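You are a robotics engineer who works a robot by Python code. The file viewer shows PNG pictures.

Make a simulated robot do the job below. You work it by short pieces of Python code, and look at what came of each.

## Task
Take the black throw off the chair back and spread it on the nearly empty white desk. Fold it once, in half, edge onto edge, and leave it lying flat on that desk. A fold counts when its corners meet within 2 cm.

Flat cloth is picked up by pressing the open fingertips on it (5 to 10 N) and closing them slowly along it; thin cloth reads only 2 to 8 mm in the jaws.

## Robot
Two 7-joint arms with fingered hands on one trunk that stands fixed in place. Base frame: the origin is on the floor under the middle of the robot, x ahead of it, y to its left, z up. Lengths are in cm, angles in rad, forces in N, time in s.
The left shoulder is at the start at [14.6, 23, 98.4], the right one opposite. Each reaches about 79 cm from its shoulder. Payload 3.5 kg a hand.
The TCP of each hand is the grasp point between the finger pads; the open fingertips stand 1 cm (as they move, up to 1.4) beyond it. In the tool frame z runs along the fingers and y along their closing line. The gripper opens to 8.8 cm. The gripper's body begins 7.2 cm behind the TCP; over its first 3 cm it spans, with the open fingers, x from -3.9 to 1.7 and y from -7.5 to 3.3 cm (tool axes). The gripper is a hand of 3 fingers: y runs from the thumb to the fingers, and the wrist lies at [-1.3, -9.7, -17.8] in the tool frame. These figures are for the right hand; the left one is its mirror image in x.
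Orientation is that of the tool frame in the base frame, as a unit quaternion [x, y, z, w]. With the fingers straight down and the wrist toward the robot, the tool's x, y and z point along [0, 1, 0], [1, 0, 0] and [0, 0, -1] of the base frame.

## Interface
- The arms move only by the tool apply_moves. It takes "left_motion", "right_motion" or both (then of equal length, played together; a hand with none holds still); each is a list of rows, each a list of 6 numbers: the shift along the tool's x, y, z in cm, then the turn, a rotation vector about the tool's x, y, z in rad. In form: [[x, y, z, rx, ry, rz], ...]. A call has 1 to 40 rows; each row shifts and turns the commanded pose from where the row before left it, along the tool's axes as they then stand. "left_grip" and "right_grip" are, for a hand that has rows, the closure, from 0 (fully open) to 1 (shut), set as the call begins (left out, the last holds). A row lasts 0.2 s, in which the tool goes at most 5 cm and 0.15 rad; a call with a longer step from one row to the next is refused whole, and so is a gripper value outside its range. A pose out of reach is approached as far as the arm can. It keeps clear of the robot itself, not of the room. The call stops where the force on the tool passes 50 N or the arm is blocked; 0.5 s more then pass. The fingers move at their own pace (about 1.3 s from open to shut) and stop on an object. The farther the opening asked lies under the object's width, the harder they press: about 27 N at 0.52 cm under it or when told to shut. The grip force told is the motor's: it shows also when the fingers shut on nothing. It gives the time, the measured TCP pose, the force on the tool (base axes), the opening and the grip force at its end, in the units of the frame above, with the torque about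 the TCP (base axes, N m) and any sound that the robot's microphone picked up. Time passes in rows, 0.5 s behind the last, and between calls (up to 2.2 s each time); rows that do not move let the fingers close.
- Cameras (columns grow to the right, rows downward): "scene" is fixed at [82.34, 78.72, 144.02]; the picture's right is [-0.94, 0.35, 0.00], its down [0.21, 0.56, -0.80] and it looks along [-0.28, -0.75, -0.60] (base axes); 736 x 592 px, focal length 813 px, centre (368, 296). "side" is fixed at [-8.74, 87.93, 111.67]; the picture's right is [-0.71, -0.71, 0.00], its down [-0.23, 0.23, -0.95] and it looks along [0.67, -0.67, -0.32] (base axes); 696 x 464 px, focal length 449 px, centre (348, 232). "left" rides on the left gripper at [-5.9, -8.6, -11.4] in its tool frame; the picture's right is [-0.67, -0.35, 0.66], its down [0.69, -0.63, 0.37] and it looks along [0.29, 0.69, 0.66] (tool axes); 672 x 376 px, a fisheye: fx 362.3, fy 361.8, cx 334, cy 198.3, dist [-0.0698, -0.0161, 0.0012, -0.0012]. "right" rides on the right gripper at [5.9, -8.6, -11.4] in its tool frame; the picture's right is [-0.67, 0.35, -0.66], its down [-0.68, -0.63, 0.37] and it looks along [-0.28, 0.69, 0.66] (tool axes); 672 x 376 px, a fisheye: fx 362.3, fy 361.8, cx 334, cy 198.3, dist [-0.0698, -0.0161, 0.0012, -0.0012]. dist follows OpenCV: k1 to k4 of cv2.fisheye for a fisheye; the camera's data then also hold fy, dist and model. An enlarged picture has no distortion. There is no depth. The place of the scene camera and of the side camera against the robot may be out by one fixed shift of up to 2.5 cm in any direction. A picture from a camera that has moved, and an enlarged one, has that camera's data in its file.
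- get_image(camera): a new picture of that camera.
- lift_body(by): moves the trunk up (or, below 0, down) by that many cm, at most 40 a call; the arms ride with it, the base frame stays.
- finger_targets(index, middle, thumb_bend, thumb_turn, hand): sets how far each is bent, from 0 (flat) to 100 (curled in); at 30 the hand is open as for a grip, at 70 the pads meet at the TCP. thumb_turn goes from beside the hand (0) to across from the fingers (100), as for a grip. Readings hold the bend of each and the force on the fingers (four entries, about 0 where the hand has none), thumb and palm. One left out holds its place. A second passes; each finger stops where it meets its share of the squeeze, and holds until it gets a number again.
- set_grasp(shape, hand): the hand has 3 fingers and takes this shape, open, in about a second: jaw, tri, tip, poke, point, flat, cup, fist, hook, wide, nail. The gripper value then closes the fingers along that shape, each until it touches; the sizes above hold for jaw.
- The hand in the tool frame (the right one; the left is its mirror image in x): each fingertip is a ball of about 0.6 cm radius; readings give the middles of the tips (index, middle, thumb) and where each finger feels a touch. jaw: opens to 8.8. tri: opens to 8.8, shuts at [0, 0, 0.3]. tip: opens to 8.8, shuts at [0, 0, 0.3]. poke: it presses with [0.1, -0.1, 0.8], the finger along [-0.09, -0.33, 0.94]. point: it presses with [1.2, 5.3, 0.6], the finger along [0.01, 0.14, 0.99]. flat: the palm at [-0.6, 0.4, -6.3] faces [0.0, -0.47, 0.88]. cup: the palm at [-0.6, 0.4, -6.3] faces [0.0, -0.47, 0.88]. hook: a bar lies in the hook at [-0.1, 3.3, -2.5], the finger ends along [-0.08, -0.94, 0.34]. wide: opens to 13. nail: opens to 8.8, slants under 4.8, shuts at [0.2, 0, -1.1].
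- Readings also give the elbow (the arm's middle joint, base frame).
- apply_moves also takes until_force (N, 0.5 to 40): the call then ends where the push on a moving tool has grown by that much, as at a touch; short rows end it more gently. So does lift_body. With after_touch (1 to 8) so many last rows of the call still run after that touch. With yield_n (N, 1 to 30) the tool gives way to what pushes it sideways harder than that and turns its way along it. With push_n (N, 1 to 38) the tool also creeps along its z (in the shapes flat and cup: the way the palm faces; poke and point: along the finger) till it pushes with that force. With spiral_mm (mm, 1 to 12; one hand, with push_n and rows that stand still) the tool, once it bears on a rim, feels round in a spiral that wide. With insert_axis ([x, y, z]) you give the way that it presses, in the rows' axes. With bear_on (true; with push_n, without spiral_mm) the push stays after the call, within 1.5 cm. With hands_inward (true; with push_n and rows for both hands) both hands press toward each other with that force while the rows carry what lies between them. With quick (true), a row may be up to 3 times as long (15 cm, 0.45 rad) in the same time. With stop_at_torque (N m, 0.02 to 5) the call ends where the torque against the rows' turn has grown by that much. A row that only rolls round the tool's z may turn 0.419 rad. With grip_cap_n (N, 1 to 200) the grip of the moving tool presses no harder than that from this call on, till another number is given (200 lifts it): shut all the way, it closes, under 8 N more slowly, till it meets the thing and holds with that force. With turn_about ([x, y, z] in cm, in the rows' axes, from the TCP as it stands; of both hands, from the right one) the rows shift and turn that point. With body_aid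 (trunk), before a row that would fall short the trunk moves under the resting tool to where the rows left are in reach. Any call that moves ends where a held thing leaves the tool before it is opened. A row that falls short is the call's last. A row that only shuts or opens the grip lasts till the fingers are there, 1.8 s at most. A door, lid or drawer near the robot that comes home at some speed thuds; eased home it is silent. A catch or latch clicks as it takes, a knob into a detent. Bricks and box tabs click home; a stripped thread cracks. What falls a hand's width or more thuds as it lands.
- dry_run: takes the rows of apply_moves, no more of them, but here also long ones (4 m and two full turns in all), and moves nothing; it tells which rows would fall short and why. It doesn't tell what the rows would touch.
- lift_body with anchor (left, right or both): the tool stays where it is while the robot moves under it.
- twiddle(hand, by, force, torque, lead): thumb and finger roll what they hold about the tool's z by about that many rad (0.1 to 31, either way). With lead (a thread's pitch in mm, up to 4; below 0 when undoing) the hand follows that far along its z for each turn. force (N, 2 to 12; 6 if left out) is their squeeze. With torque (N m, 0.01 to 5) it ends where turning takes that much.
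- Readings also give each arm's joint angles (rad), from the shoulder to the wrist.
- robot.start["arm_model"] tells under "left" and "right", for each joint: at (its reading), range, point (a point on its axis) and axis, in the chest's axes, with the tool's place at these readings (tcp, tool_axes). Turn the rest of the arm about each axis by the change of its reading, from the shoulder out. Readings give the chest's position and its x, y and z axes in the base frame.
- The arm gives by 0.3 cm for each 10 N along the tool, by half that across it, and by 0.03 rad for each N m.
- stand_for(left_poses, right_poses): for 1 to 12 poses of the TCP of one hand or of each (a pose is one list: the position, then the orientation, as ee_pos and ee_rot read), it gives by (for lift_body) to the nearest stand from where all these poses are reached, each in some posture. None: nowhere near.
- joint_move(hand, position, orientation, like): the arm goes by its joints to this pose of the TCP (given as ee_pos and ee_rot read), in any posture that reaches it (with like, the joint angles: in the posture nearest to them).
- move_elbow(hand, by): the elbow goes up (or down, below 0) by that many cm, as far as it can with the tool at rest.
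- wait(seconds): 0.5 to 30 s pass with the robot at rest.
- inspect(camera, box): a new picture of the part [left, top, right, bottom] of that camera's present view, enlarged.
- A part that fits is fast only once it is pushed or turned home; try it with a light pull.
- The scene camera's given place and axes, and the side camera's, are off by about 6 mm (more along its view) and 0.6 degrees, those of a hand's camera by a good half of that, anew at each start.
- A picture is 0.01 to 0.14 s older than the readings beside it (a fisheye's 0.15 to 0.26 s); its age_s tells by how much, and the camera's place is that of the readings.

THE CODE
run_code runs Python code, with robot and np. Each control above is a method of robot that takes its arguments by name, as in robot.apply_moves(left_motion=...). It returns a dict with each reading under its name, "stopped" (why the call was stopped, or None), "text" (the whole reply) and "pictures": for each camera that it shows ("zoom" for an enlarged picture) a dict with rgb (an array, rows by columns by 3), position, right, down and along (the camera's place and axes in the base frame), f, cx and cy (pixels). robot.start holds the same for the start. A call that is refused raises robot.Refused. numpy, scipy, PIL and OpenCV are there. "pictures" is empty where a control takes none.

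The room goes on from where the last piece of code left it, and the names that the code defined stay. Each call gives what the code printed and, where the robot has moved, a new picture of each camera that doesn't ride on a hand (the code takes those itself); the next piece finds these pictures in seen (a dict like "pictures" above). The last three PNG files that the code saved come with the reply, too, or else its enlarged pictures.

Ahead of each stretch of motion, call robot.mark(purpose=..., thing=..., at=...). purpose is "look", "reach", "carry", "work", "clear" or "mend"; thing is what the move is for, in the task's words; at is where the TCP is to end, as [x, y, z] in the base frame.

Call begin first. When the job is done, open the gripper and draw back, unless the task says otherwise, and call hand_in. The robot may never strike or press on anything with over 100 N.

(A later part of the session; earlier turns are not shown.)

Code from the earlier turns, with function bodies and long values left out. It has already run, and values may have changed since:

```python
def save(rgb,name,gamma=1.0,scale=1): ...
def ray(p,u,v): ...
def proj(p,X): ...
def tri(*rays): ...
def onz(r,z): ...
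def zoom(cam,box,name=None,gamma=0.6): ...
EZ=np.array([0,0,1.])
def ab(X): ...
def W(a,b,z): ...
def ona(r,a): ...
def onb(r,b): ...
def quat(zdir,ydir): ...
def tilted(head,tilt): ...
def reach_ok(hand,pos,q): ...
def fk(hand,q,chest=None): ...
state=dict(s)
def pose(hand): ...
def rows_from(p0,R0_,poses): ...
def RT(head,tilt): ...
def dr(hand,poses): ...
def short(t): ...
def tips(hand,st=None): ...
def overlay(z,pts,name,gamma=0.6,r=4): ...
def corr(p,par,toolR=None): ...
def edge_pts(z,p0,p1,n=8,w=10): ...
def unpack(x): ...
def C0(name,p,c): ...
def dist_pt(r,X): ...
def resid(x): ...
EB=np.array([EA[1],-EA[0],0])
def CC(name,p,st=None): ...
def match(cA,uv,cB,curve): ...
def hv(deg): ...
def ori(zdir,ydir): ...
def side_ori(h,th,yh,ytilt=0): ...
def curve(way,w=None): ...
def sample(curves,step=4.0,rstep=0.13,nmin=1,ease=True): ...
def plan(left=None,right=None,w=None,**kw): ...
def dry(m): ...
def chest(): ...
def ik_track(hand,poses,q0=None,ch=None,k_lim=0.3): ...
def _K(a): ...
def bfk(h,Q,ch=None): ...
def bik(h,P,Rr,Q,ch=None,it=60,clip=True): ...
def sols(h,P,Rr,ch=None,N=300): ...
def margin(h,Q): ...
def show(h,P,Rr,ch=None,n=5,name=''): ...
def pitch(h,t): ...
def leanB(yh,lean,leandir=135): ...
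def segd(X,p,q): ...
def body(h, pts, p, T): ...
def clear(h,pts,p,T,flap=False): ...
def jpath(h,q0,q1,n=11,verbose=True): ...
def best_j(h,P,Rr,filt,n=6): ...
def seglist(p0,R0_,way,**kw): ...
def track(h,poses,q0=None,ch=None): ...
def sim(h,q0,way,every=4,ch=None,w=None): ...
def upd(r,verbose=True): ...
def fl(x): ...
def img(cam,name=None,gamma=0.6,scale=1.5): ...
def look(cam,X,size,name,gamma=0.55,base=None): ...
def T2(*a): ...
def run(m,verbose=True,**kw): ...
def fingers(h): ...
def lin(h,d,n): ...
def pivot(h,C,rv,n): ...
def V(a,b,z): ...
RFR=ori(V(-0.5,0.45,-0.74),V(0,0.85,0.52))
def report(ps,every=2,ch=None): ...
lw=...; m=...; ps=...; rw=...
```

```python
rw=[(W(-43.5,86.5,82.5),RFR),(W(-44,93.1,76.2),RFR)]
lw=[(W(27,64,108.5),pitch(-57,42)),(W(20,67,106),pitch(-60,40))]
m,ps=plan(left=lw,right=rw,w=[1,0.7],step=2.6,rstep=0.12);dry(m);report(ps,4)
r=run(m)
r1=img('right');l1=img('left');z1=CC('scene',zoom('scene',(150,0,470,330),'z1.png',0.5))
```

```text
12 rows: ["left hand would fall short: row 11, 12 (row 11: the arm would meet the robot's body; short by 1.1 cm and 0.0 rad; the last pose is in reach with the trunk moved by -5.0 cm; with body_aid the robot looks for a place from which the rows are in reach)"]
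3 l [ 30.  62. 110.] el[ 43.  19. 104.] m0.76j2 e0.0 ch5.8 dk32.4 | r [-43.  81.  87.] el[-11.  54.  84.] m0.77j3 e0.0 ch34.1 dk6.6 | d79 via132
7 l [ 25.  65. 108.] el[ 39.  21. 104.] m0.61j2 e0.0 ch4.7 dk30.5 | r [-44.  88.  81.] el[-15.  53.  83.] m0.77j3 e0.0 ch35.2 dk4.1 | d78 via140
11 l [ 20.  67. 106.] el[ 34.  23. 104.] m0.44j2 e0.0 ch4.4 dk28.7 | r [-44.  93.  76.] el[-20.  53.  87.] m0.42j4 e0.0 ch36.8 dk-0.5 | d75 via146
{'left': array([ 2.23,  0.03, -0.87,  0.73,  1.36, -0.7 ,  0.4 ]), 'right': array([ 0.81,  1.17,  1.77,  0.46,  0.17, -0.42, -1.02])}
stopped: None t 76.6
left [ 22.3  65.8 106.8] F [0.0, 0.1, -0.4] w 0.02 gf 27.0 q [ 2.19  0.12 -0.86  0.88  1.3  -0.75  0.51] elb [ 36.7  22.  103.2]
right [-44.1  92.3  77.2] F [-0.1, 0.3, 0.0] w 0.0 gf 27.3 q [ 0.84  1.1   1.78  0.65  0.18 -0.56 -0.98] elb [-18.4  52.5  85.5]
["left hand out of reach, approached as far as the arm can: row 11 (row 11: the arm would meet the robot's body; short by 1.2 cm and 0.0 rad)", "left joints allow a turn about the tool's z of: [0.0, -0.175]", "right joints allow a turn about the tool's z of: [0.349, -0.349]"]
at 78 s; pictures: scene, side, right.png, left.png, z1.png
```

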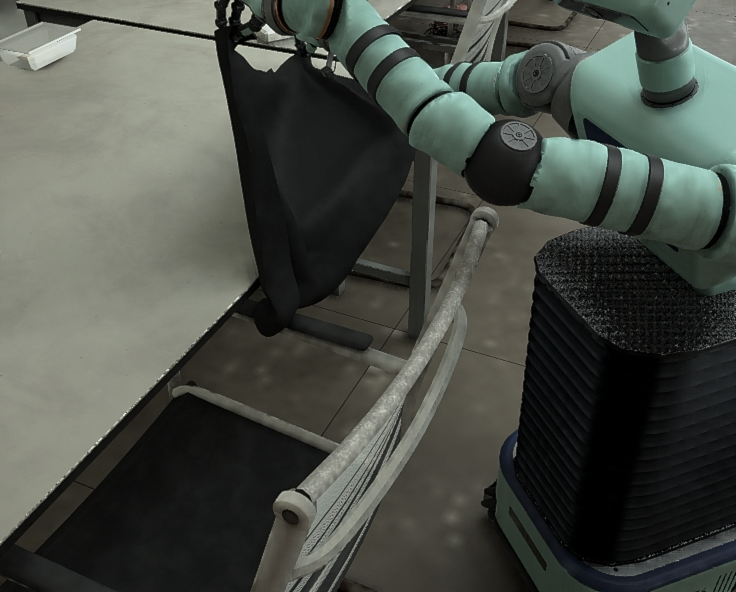

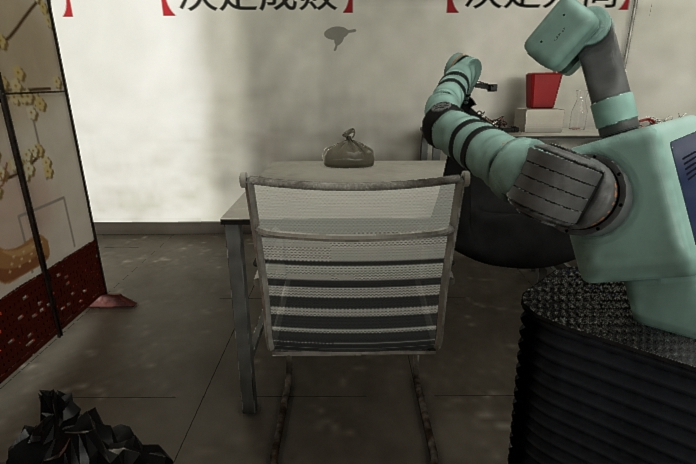

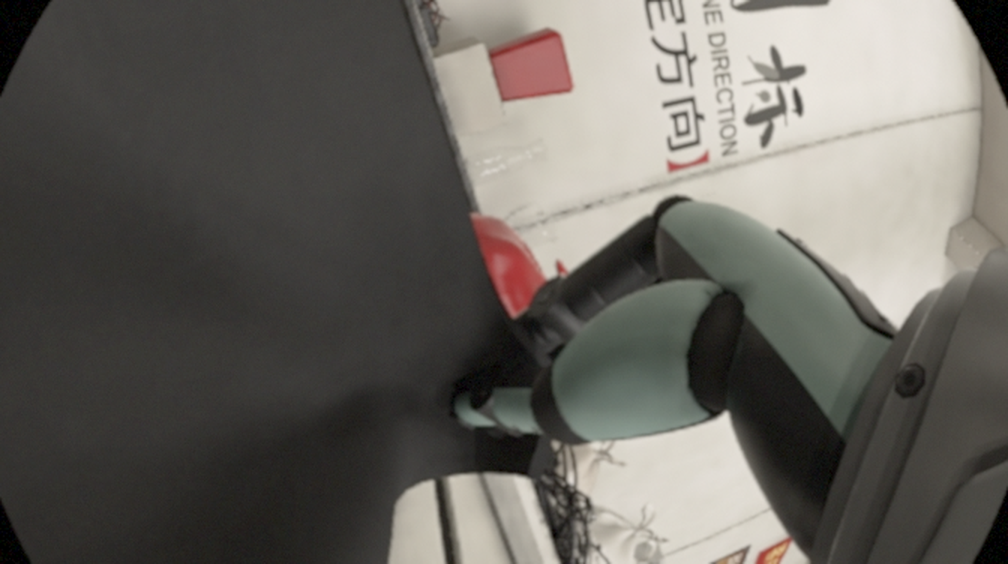

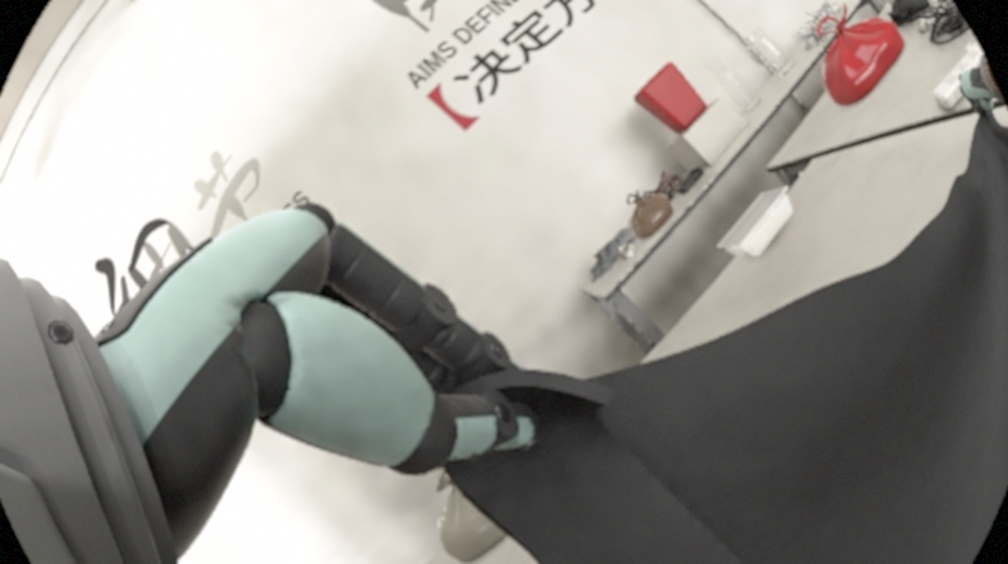

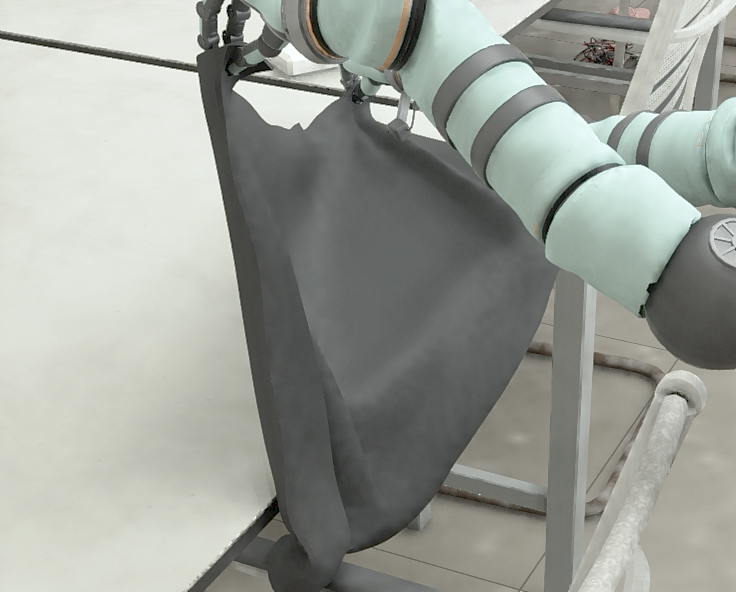

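```python
r=upd(robot.wait(seconds=2.0))
z1=CC('scene',zoom('scene',(250,30,420,160),'z1.png',0.5))
r5=CC('right',zoom('right',(60,300,420,376),'r5.png',0.5))
print(tips('right')[:,2])
```

```text
stopped: None t 79.5
left [ 22.3  65.8 106.8] F [0.5, -0.2, -1.3] w 0.02 gf 27.5 q [ 2.19  0.12 -0.86  0.88  1.3  -0.75  0.51] elb [ 36.7  22.  103.2]
right [-44.1  92.3  77.2] F [0.7, 0.3, 0.2] w 0.0 gf 27.1 q [ 0.84  1.1   1.78  0.65  0.18 -0.56 -0.98] elb [-18.4  52.5  85.5]
[76.857 77.315 76.811]
at 80 s; pictures: scene, side, z1.png, r5.png
```

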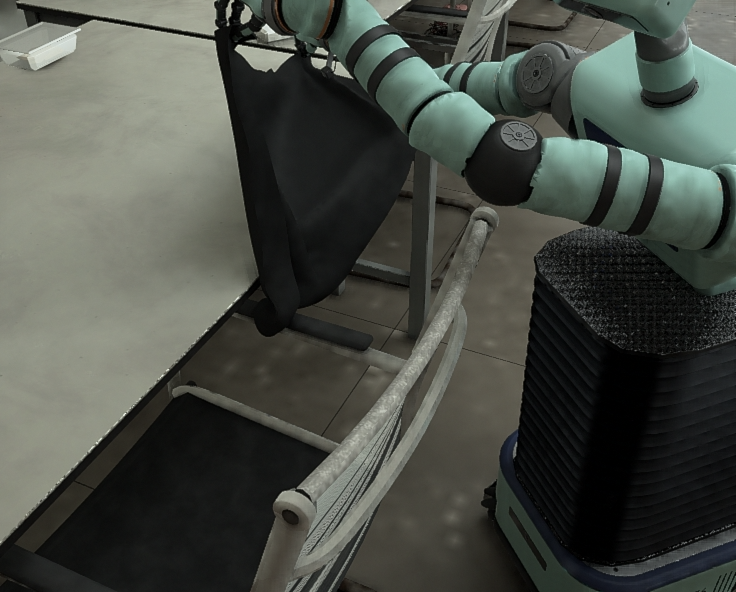

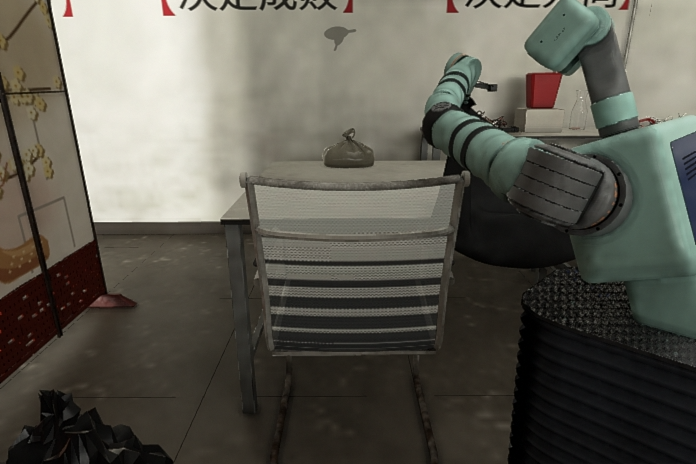

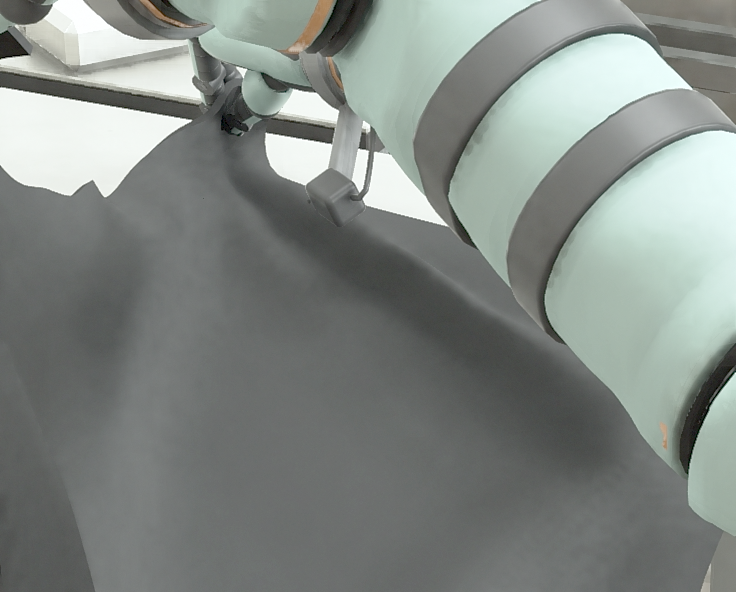

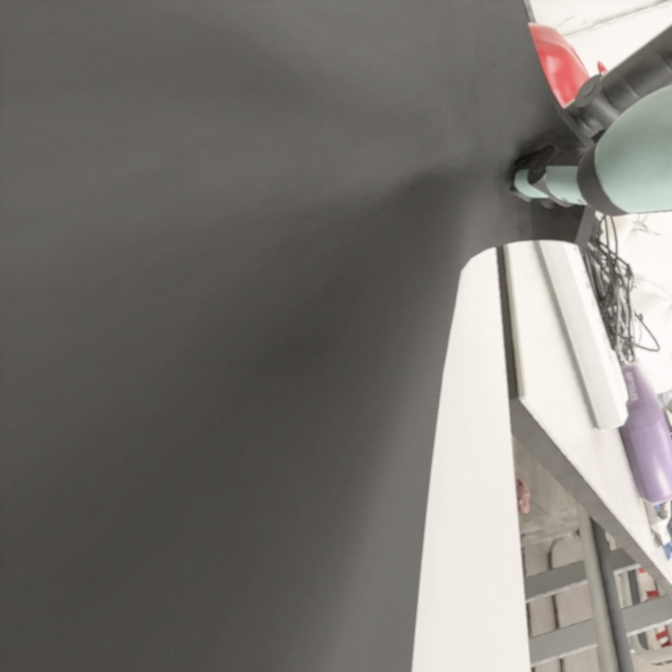

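```python
def go(left=None,right=None,w=None,grip=None,check=True,rep=0,step=4.0,rstep=0.13,nmin=1,ease=True,**kw):
    m,ps=plan(left=left,right=right,w=w,step=step,rstep=rstep,nmin=nmin,ease=ease)
    if rep: report(ps,rep)
    if check:
        n=len(next(iter(m.values())))
        mm=m
        if n>40:
            k=int(np.ceil(n/40));mm={h+'_motion':rows_from(*pose(h),ps[h][::-1][::k][::-1]) for h in ps}
        t=robot.dry_run(**mm)['text'].split('\n')[0]
        if not t.startswith('every'): print('NOT RUN:',t);return None
    if grip is not None:
        for h in ps: kw[h+'_grip']=grip
    return run(m,**kw)
r=go(right=[(W(-42.5,94,76.2),RFR),(W(-40.5,94.6,75.2),RFR)],step=1.2)
z1=CC('scene',zoom('scene',(250,30,420,160),'z1.png',0.5))
l2=look('left',pose('right')[0],140,'l2.png',0.5)
```

```text
stopped: None t 80.9
left [ 22.3  65.7 106.8] F [-1.1, 0.1, -1.9] w 0.02 gf 26.9 q [ 2.19  0.12 -0.86  0.88  1.3  -0.75  0.5 ] elb [ 36.7  22.  103.2]
right [-40.4  94.7  75.4] F [-0.4, -0.3, 1.9] w 0.0 gf 27.0 q [ 0.9   1.1   1.72  0.54  0.06 -0.43 -0.93] elb [-17.4  53.5  86.1]
["right joints allow a turn about the tool's z of: [0.175, -0.175]"]
at 82 s; pictures: scene, side, z1.png, l2.png
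```

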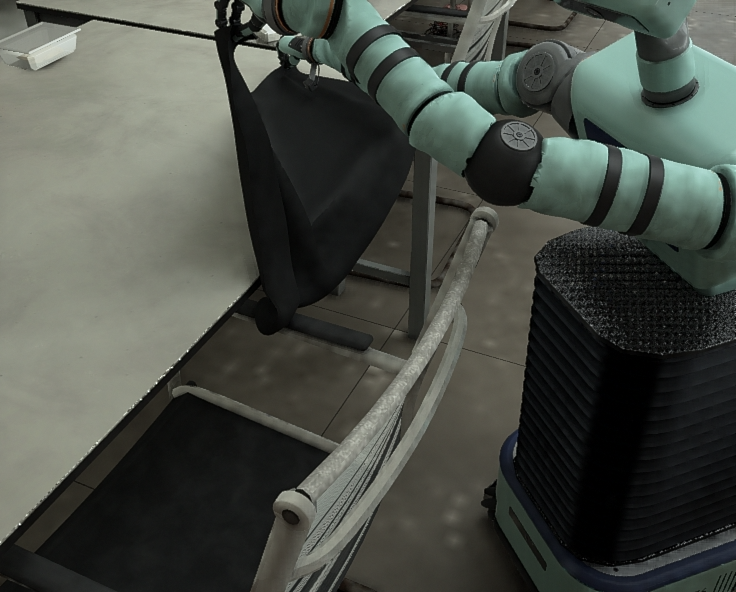

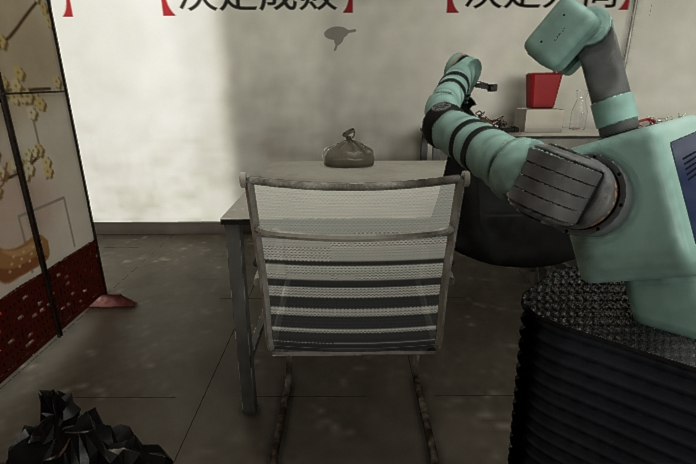

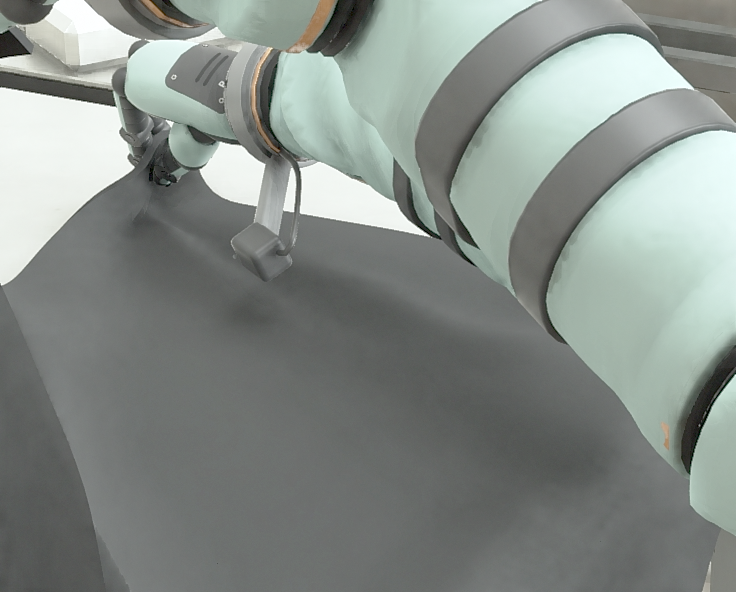

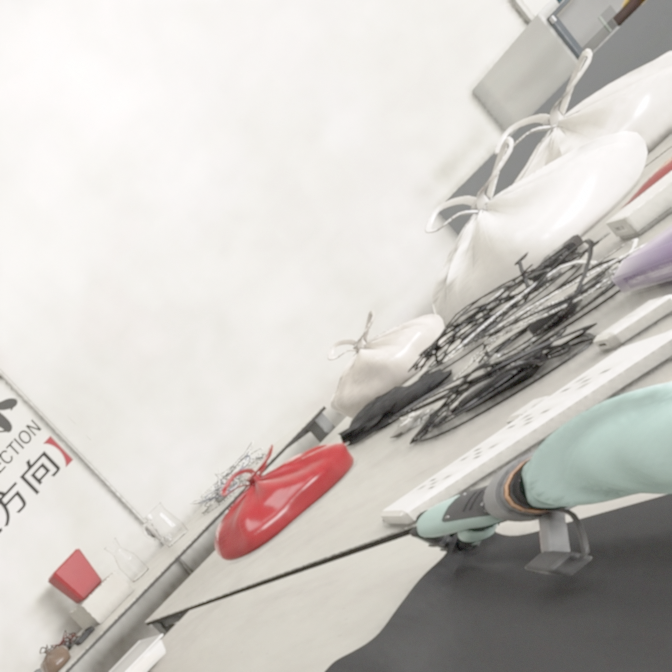

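```python
robot.mark(purpose='clear',thing='black throw',at=fl(W(-36,88,88)))
r=upd(robot.apply_moves(right_motion=lin('right',1.4*EZ-0.3*EB,2)+[[0]*6]*3,right_grip=0.55),False)
r=go(right=[(W(-40.2,94.0,81),RFR),(W(-34,87,90),ori(V(-0.35,0.5,-0.8),V(0,0.85,0.52)))],step=3,w=[0.7,1])
z1=CC('scene',zoom('scene',(200,0,420,180),'z1.png',0.5));r1=img('right');l1=img('left')
```

```text
stopped: None t 85.8
left [ 22.3  65.8 106.9] F [0.0, -1.1, -0.2] w 0.02 gf 26.9 q [ 2.19  0.12 -0.86  0.88  1.3  -0.75  0.51] elb [ 36.7  22.  103.2]
right [-33.7  87.1  90.1] F [-0.2, -0.2, 0.4] w 4.04 gf 0.0 q [ 1.38  0.91  1.67  1.44  0.14 -1.34 -0.83] elb [-5.2 56.2 89. ]
["right joints allow a turn about the tool's z of: [0.873, -1.396]"]
at 86 s; pictures: scene, side, z1.png, right.png, left.png
```

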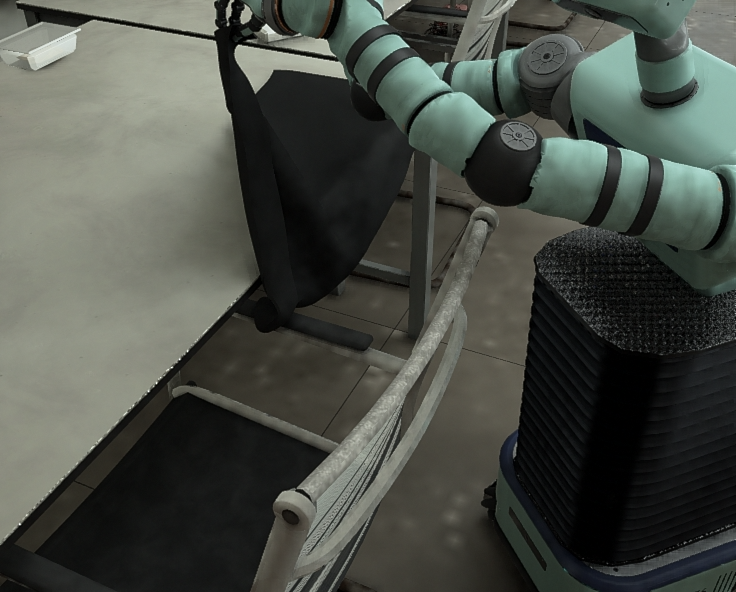

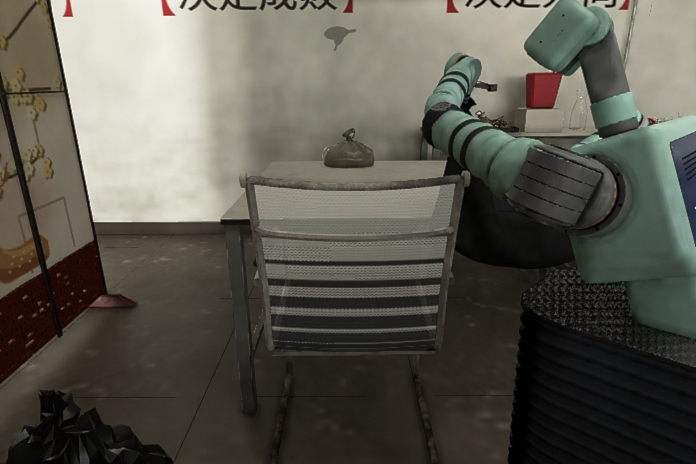

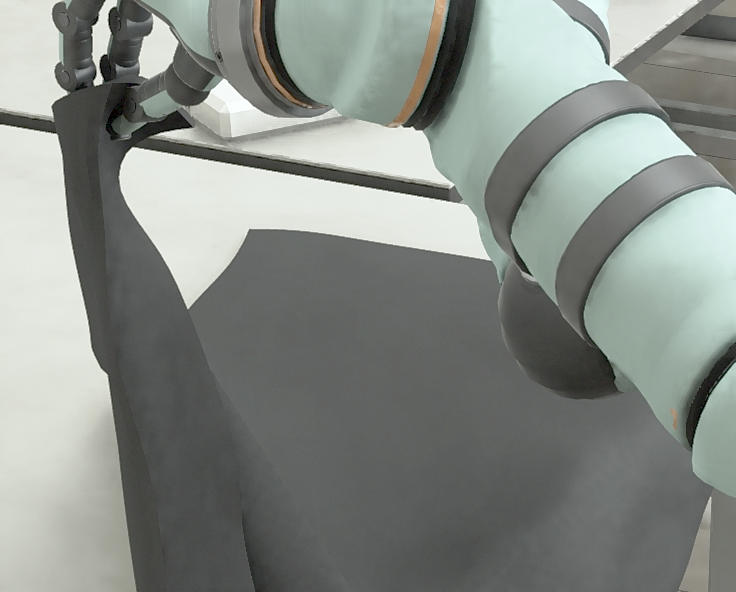

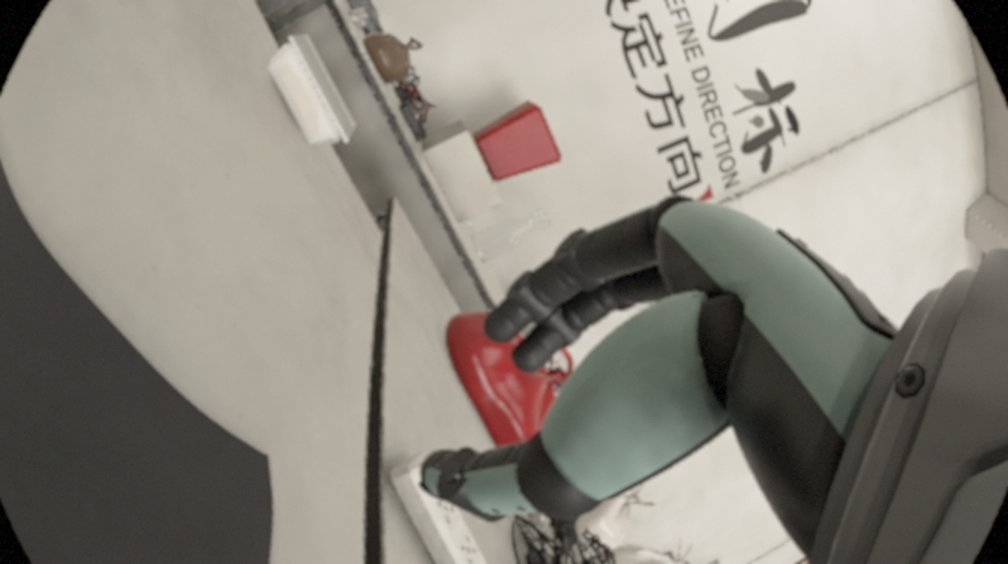

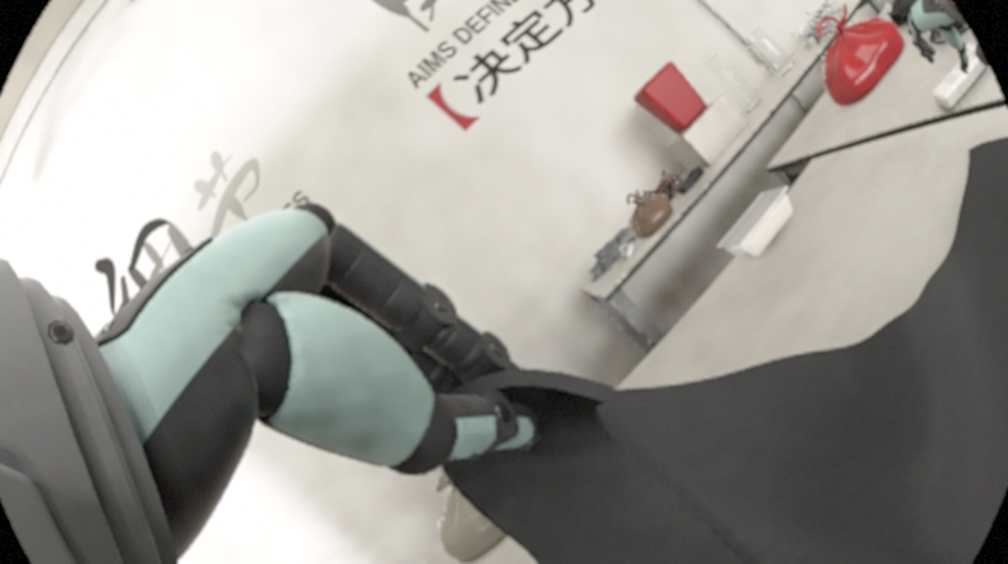

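```python
sc=CC('scene',zoom('scene',(180,0,320,200),'sc.png',0.4))
l2=CC('left',zoom('left',(280,160,672,376),'l2.png',0.45))
sd=CC('side',zoom('side',(420,40,560,170),'sd.png',0.45))
print('B',ab(onz(ray(z1,250,229),74)),ab(onz(ray(l1,970/1.5,150/1.5),74)),ab(onz(ray(r1,268/1.5,455/1.5),74)),T2(ray(z1,250,229),ray(l1,970/1.5,150/1.5),ray(r1,268/1.5,455/1.5)))
print([ab(onz(ray(r1,u/1.5,v/1.5),74)) for u,v in [(268,455),(170,385),(90,305),(30,225),(0,165)]])
print([ab(onz(ray(z1,u,v),74)) for u,v in [(350,240),(490,261),(188,308)]])
```

```text
B [-40.4  98.   74. ] [-39.1  96.5  74. ] [-40.   97.9  74. ] (array([-39.8,  97.5,  74. ]), [0.34, 0.61, 0.27])
[array([-40. ,  97.9,  74. ]), array([-32. ,  95.4,  74. ]), array([-25.9,  94.1,  74. ]), array([-20.7,  93.2,  74. ]), array([-17. ,  92.8,  74. ])]
[array([-41.5,  90.8,  74. ]), array([-42.1,  80.3,  74. ]), array([-26.9,  94.9,  74. ])]
at 86 s; pictures: sc.png, l2.png, sd.png
```

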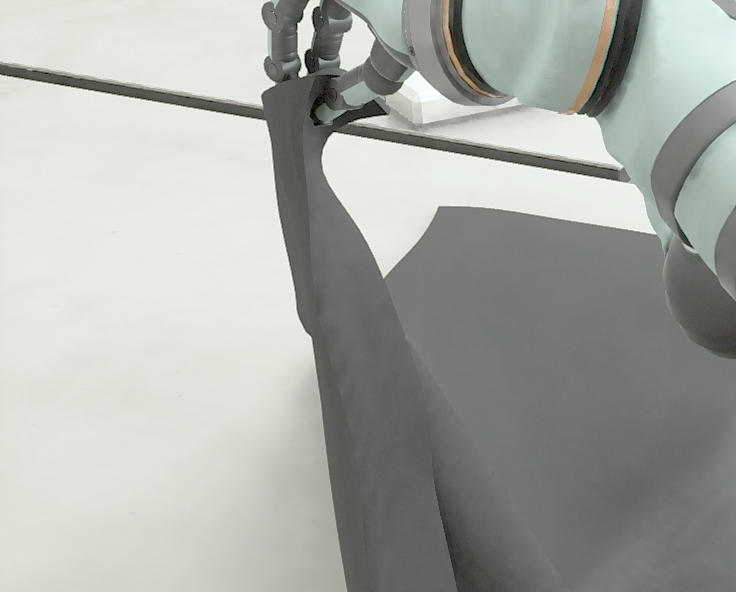

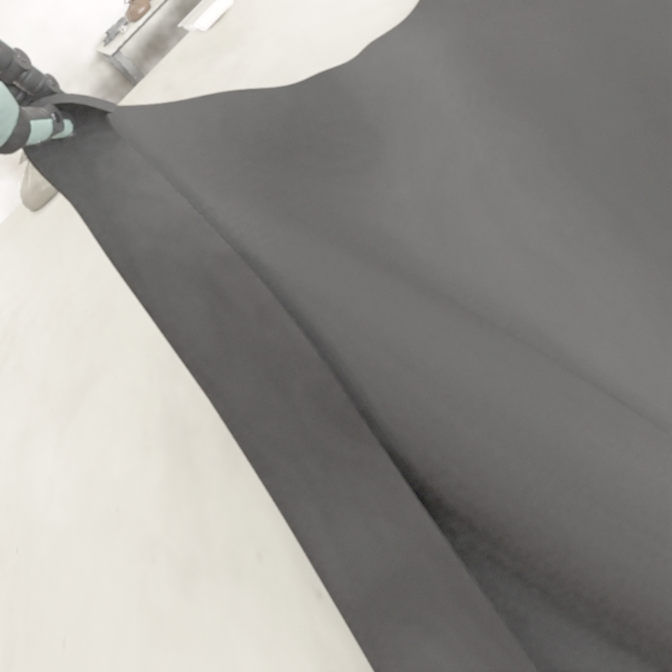

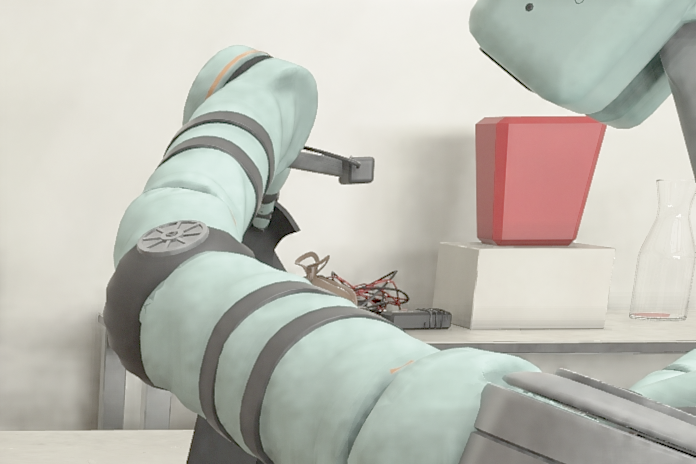

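```python
cur=[(262,95),(270,160),(278,225),(290,275),(298,315),(312,336)]
for uv in [(120,106),(160,103),(200,97),(240,90),(300,82),(330,68),(352,58)]:
    X,e=match(l2,uv,sc,cur);print(uv,ab(X),e)
print('A tip',T2(ray(l2,118,108),ray(sc,386,112),ray(sd,299,230)),[ab(t) for t in tips('left')])
print('short edge',[ (ab(match(l2,uv,sc,[(330,135),(322,165),(335,195),(360,230),(385,280),(408,340),(428,420),(436,500),(457,592)])[0])) for uv in [(150,160),(210,220),(270,290),(340,380),(420,500)]])
print('L cam',ab(l2['position']),'L wrist',ab(bfk('left',state['left_joint angles'])[2][0,5]))
```

```text
(120, 106) [ 19.8  70.3 102.9] 0.0
(160, 103) [ 17.5  71.9 100.3] 0.02
(200, 97) [14.7 74.  97.3] 0.03
(240, 90) [11.3 76.3 93.8] 0.02
(300, 82) [ 4.9 80.4 87.3] 0.01
(330, 68) [-0.3 83.8 83.4] 0.0
(352, 58) [-4.6 86.3 80.3] 0.0
A tip (array([ 19.9,  63.5, 105.5]), [0.22, 0.08, 0.15]) [array([ 21.7,  66. , 106.8]), array([ 23.2,  66.5, 106.7]), array([ 22.4,  65.3, 106.1])]
short edge [array([ 20.8,  65.9, 101.1]), array([20.7, 64. , 97.9]), array([21.1, 62.6, 94.8]), array([21.6, 61.5, 91. ]), array([22.8, 60.6, 86.3])]
L cam [ 19.6  50.5 109.8] L wrist [ 27.7  47.5 114.4]
at 86 s; pictures: none, as the robot has not moved
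```

```python
u_=V(0.51,-0.42,-0.75);n_=V(0.59,0.8,-0.04);RE=ori(u_,n_);E=W(18.2,71.4,101.1);GE=E+2.5*u_;PE=GE-7*u_
robot.mark(purpose='reach',thing='black throw',at=fl(GE))
r=go(right=[(W(-8,85,104),pitch(-35,15)),(PE-4*u_+V(-2,0,0),ori(V(0.45,-0.25,-0.85),V(0.5,0.85,0))),(PE,RE)],w=[1,0.9,0.4],rep=3,grip=0.35)
r1=img('right');l2=CC('left',zoom('left',(280,160,672,376),'l2.png',0.45));sc=CC('scene',zoom('scene',(180,0,320,120),'sc.png',0.4))
```

```text
2 r [-26.  88.  95.] el[-2. 57. 94.] m1.06j4 e0.0 ch31.3 dk15.2 | 
5 r [-17.  87. 100.] el[ 2. 56. 99.] m1.11j4 e0.0 ch30.1 dk21.1 | 
8 r [ -8.  85. 104.] el[  6.  54. 105.] m0.89j1 e0.0 ch28.8 dk26.7 | 
11 r [  2.  80. 106.] el[  9.  50. 110.] m0.67j1 e0.0 ch27.6 dk31.6 | 
14 r [ 10.  76. 107.] el[ 10.  47. 114.] m0.51j1 e0.0 ch27.1 dk32.9 | 
17 r [ 14.  74. 106.] el[ 10.  47. 114.] m0.47j1 e0.0 ch27.2 dk31.4 | 
19 r [ 16.  73. 104.] el[ 10.  47. 114.] m0.48j1 e0.0 ch27.2 dk29.6 | 
{'right': array([ 2.48,  0.52,  1.85,  1.26, -0.38, -2.3 ,  0.18])}
stopped: None t 91.0
left [ 22.3  65.8 106.9] F [-0.1, -0.4, -1.3] w 0.02 gf 26.2 q [ 2.19  0.12 -0.87  0.88  1.3  -0.74  0.51] elb [ 36.9  22.2 103.7]
right [ 15.8  73.2 104.3] F [0.0, -0.6, -0.3] w 5.61 gf 0.1 q [ 2.5   0.53  1.86  1.28 -0.4  -2.31  0.16] elb [ 10.5  46.7 114.3]
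["right joints allow a turn about the tool's z of: [1.571, -1.222]"]
at 91 s; pictures: scene, side, right.png, l2.png, sc.png
```

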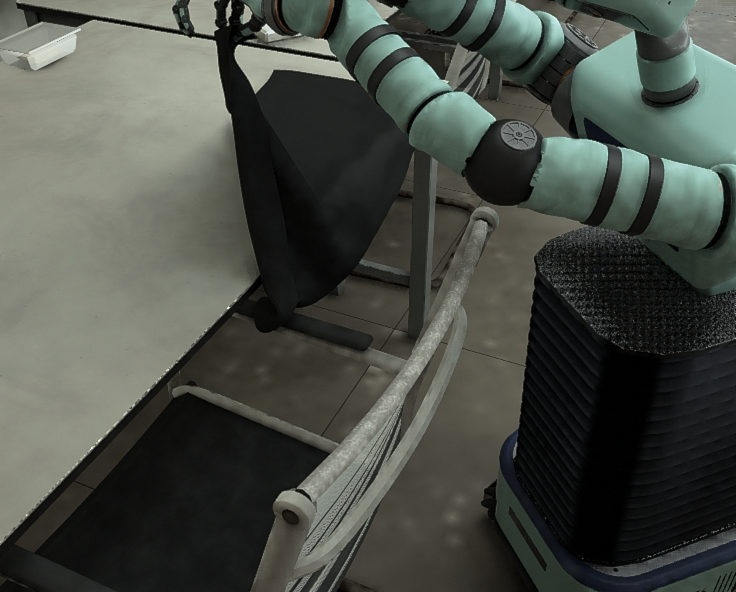

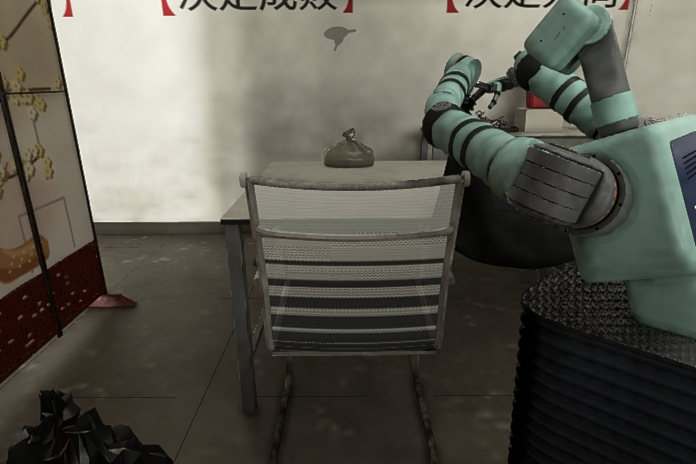

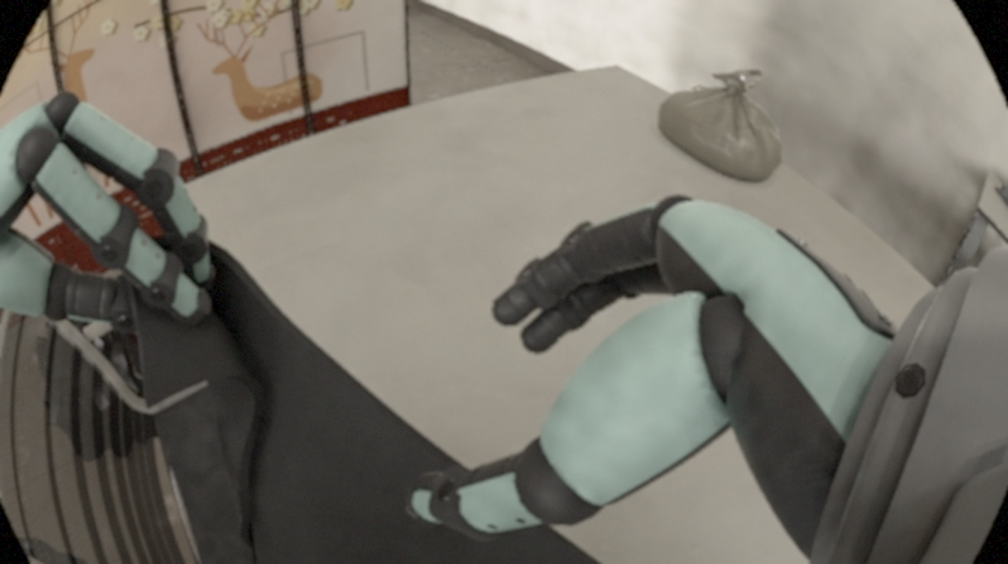

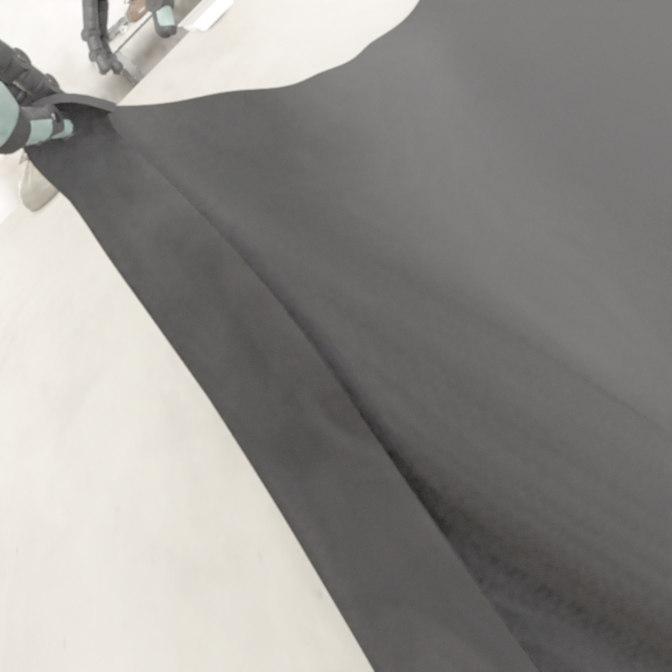

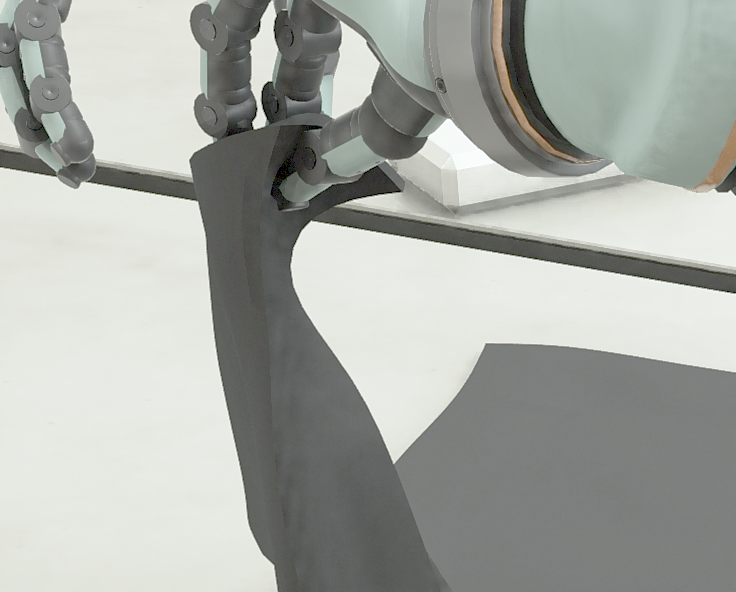

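```python
curR=np.array([(215,245),(240,275),(290,325),(350,378),(420,435),(480,475),(600,563)])/1.5
pts_=[]
for uv in [(120,106),(140,105),(160,103),(200,97),(240,90)]:
    X,e=match(l2,uv,r1,curR);print(uv,ab(X),e);pts_.append(X)
E=0.7*pts_[0]+0.3*pts_[2];GE=E+2.6*u_;print(ab(GE))
r=go(right=[(GE-4.5*u_,RE),(GE,RE)],step=2)
r1=img('right');l2=CC('left',zoom('left',(280,200,480,376),'l2.png',0.45))
```

```text
(120, 106) [ 19.8  70.2 102.9] 0.01
(140, 105) [ 18.8  71.1 101.6] 0.01
(160, 103) [ 17.6  72.  100.2] 0.0
(200, 97) [14.7 74.3 97.1] 0.0
(240, 90) [11.2 76.5 93.7] 0.01
[ 20.5  69.6 100.1]
stopped: None t 92.8
left [ 22.3  65.8 106.9] F [-1.3, -0.2, -1.1] w 0.02 gf 26.9 q [ 2.2   0.13 -0.89  0.88  1.31 -0.73  0.51] elb [ 36.9  22.2 103.9]
right [ 20.4  69.6 100.3] F [-0.1, 0.2, 0.2] w 5.61 gf 0.1 q [ 2.5   0.33  1.93  1.52 -0.42 -2.21  0.02] elb [ 15.   42.7 113. ]
["right joints allow a turn about the tool's z of: [0.349, -1.396]"]
at 93 s; pictures: scene, side, right.png, l2.png
```

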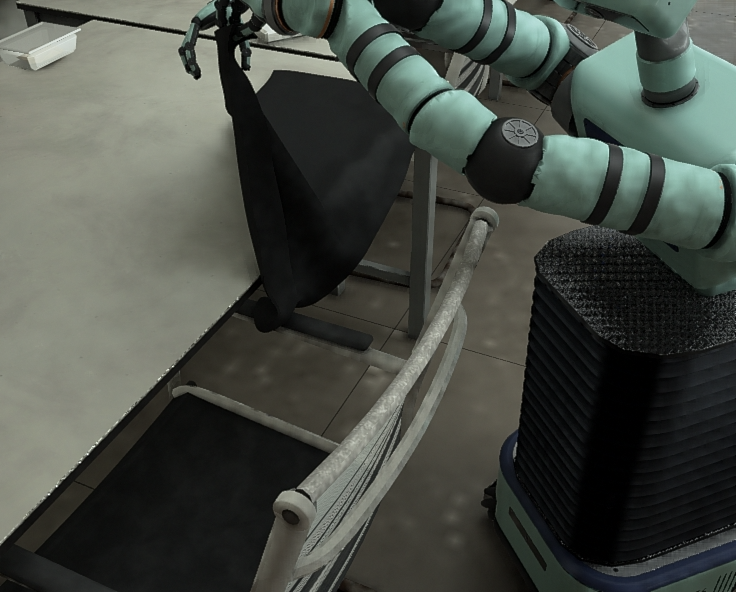

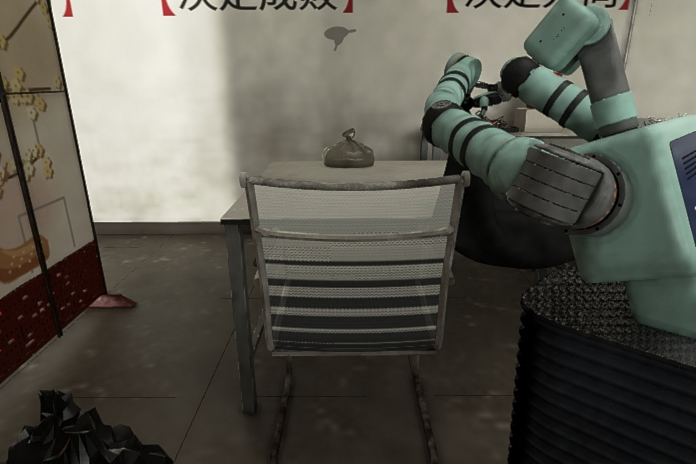

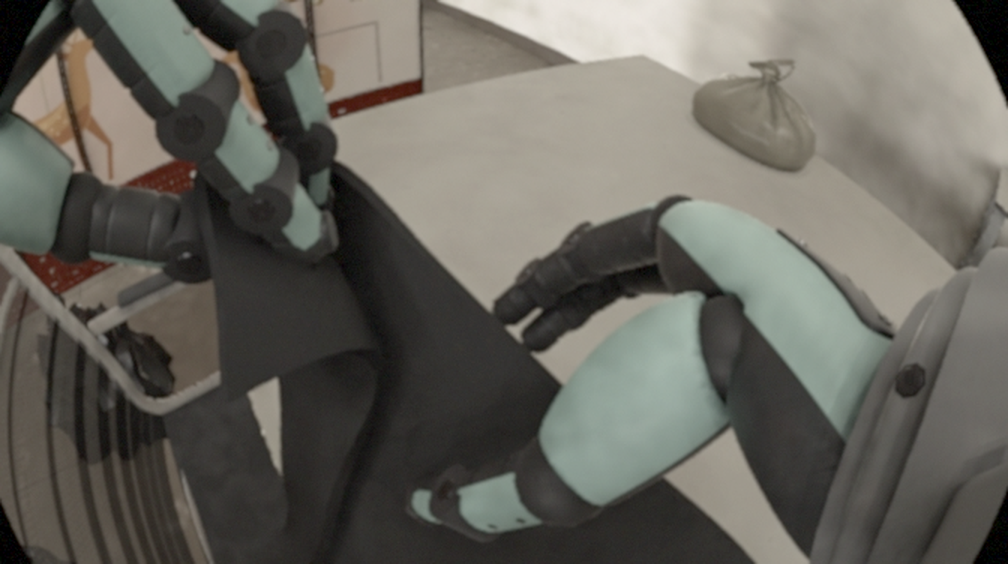

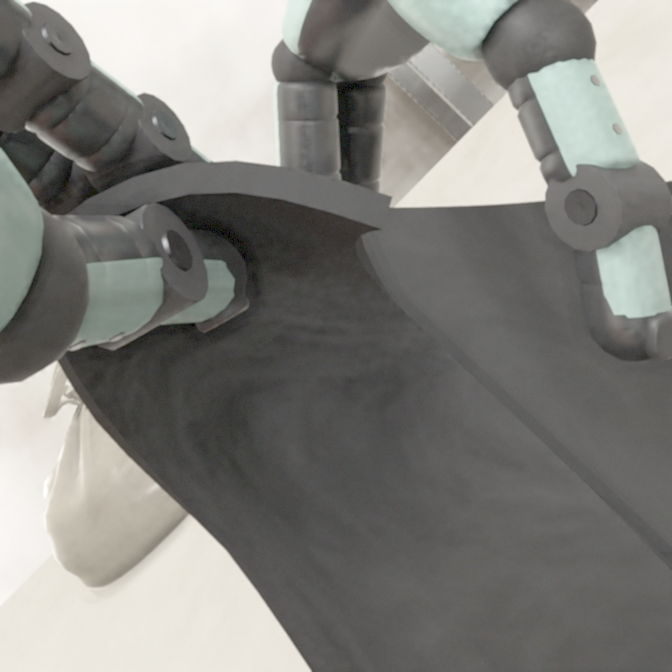

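```python
r=upd(robot.apply_moves(right_motion=[[0]*6],right_grip=1.0));fingers('right')
r1=img('right');l2=CC('left',zoom('left',(280,200,480,376),'l2.png',0.45))
```

```text
stopped: None t 95.4
left [ 22.3  65.8 106.9] F [1.1, 0.9, -1.5] w 0.02 gf 26.8 q [ 2.2   0.13 -0.89  0.88  1.31 -0.73  0.51] elb [ 36.9  22.2 103.9]
right [ 20.4  69.7 100.2] F [-0.8, -0.4, 0.6] w 0.0 gf 13.3 q [ 2.5   0.33  1.93  1.52 -0.42 -2.21  0.02] elb [ 15.1  42.6 113.2]
["right joints allow a turn about the tool's z of: [0.349, -1.396]"]
right tips [array([ 21.2,  69.7, 100.3]), array([20.3, 70.1, 99.1]), array([20. , 68.6, 99.9])] ff [0.0, 0.1, 0.1, 0.0, 0.0, 0.1] bend [67.0, 69.0, 70.0, 100.0]
at 96 s; pictures: scene, side, right.png, l2.png
```

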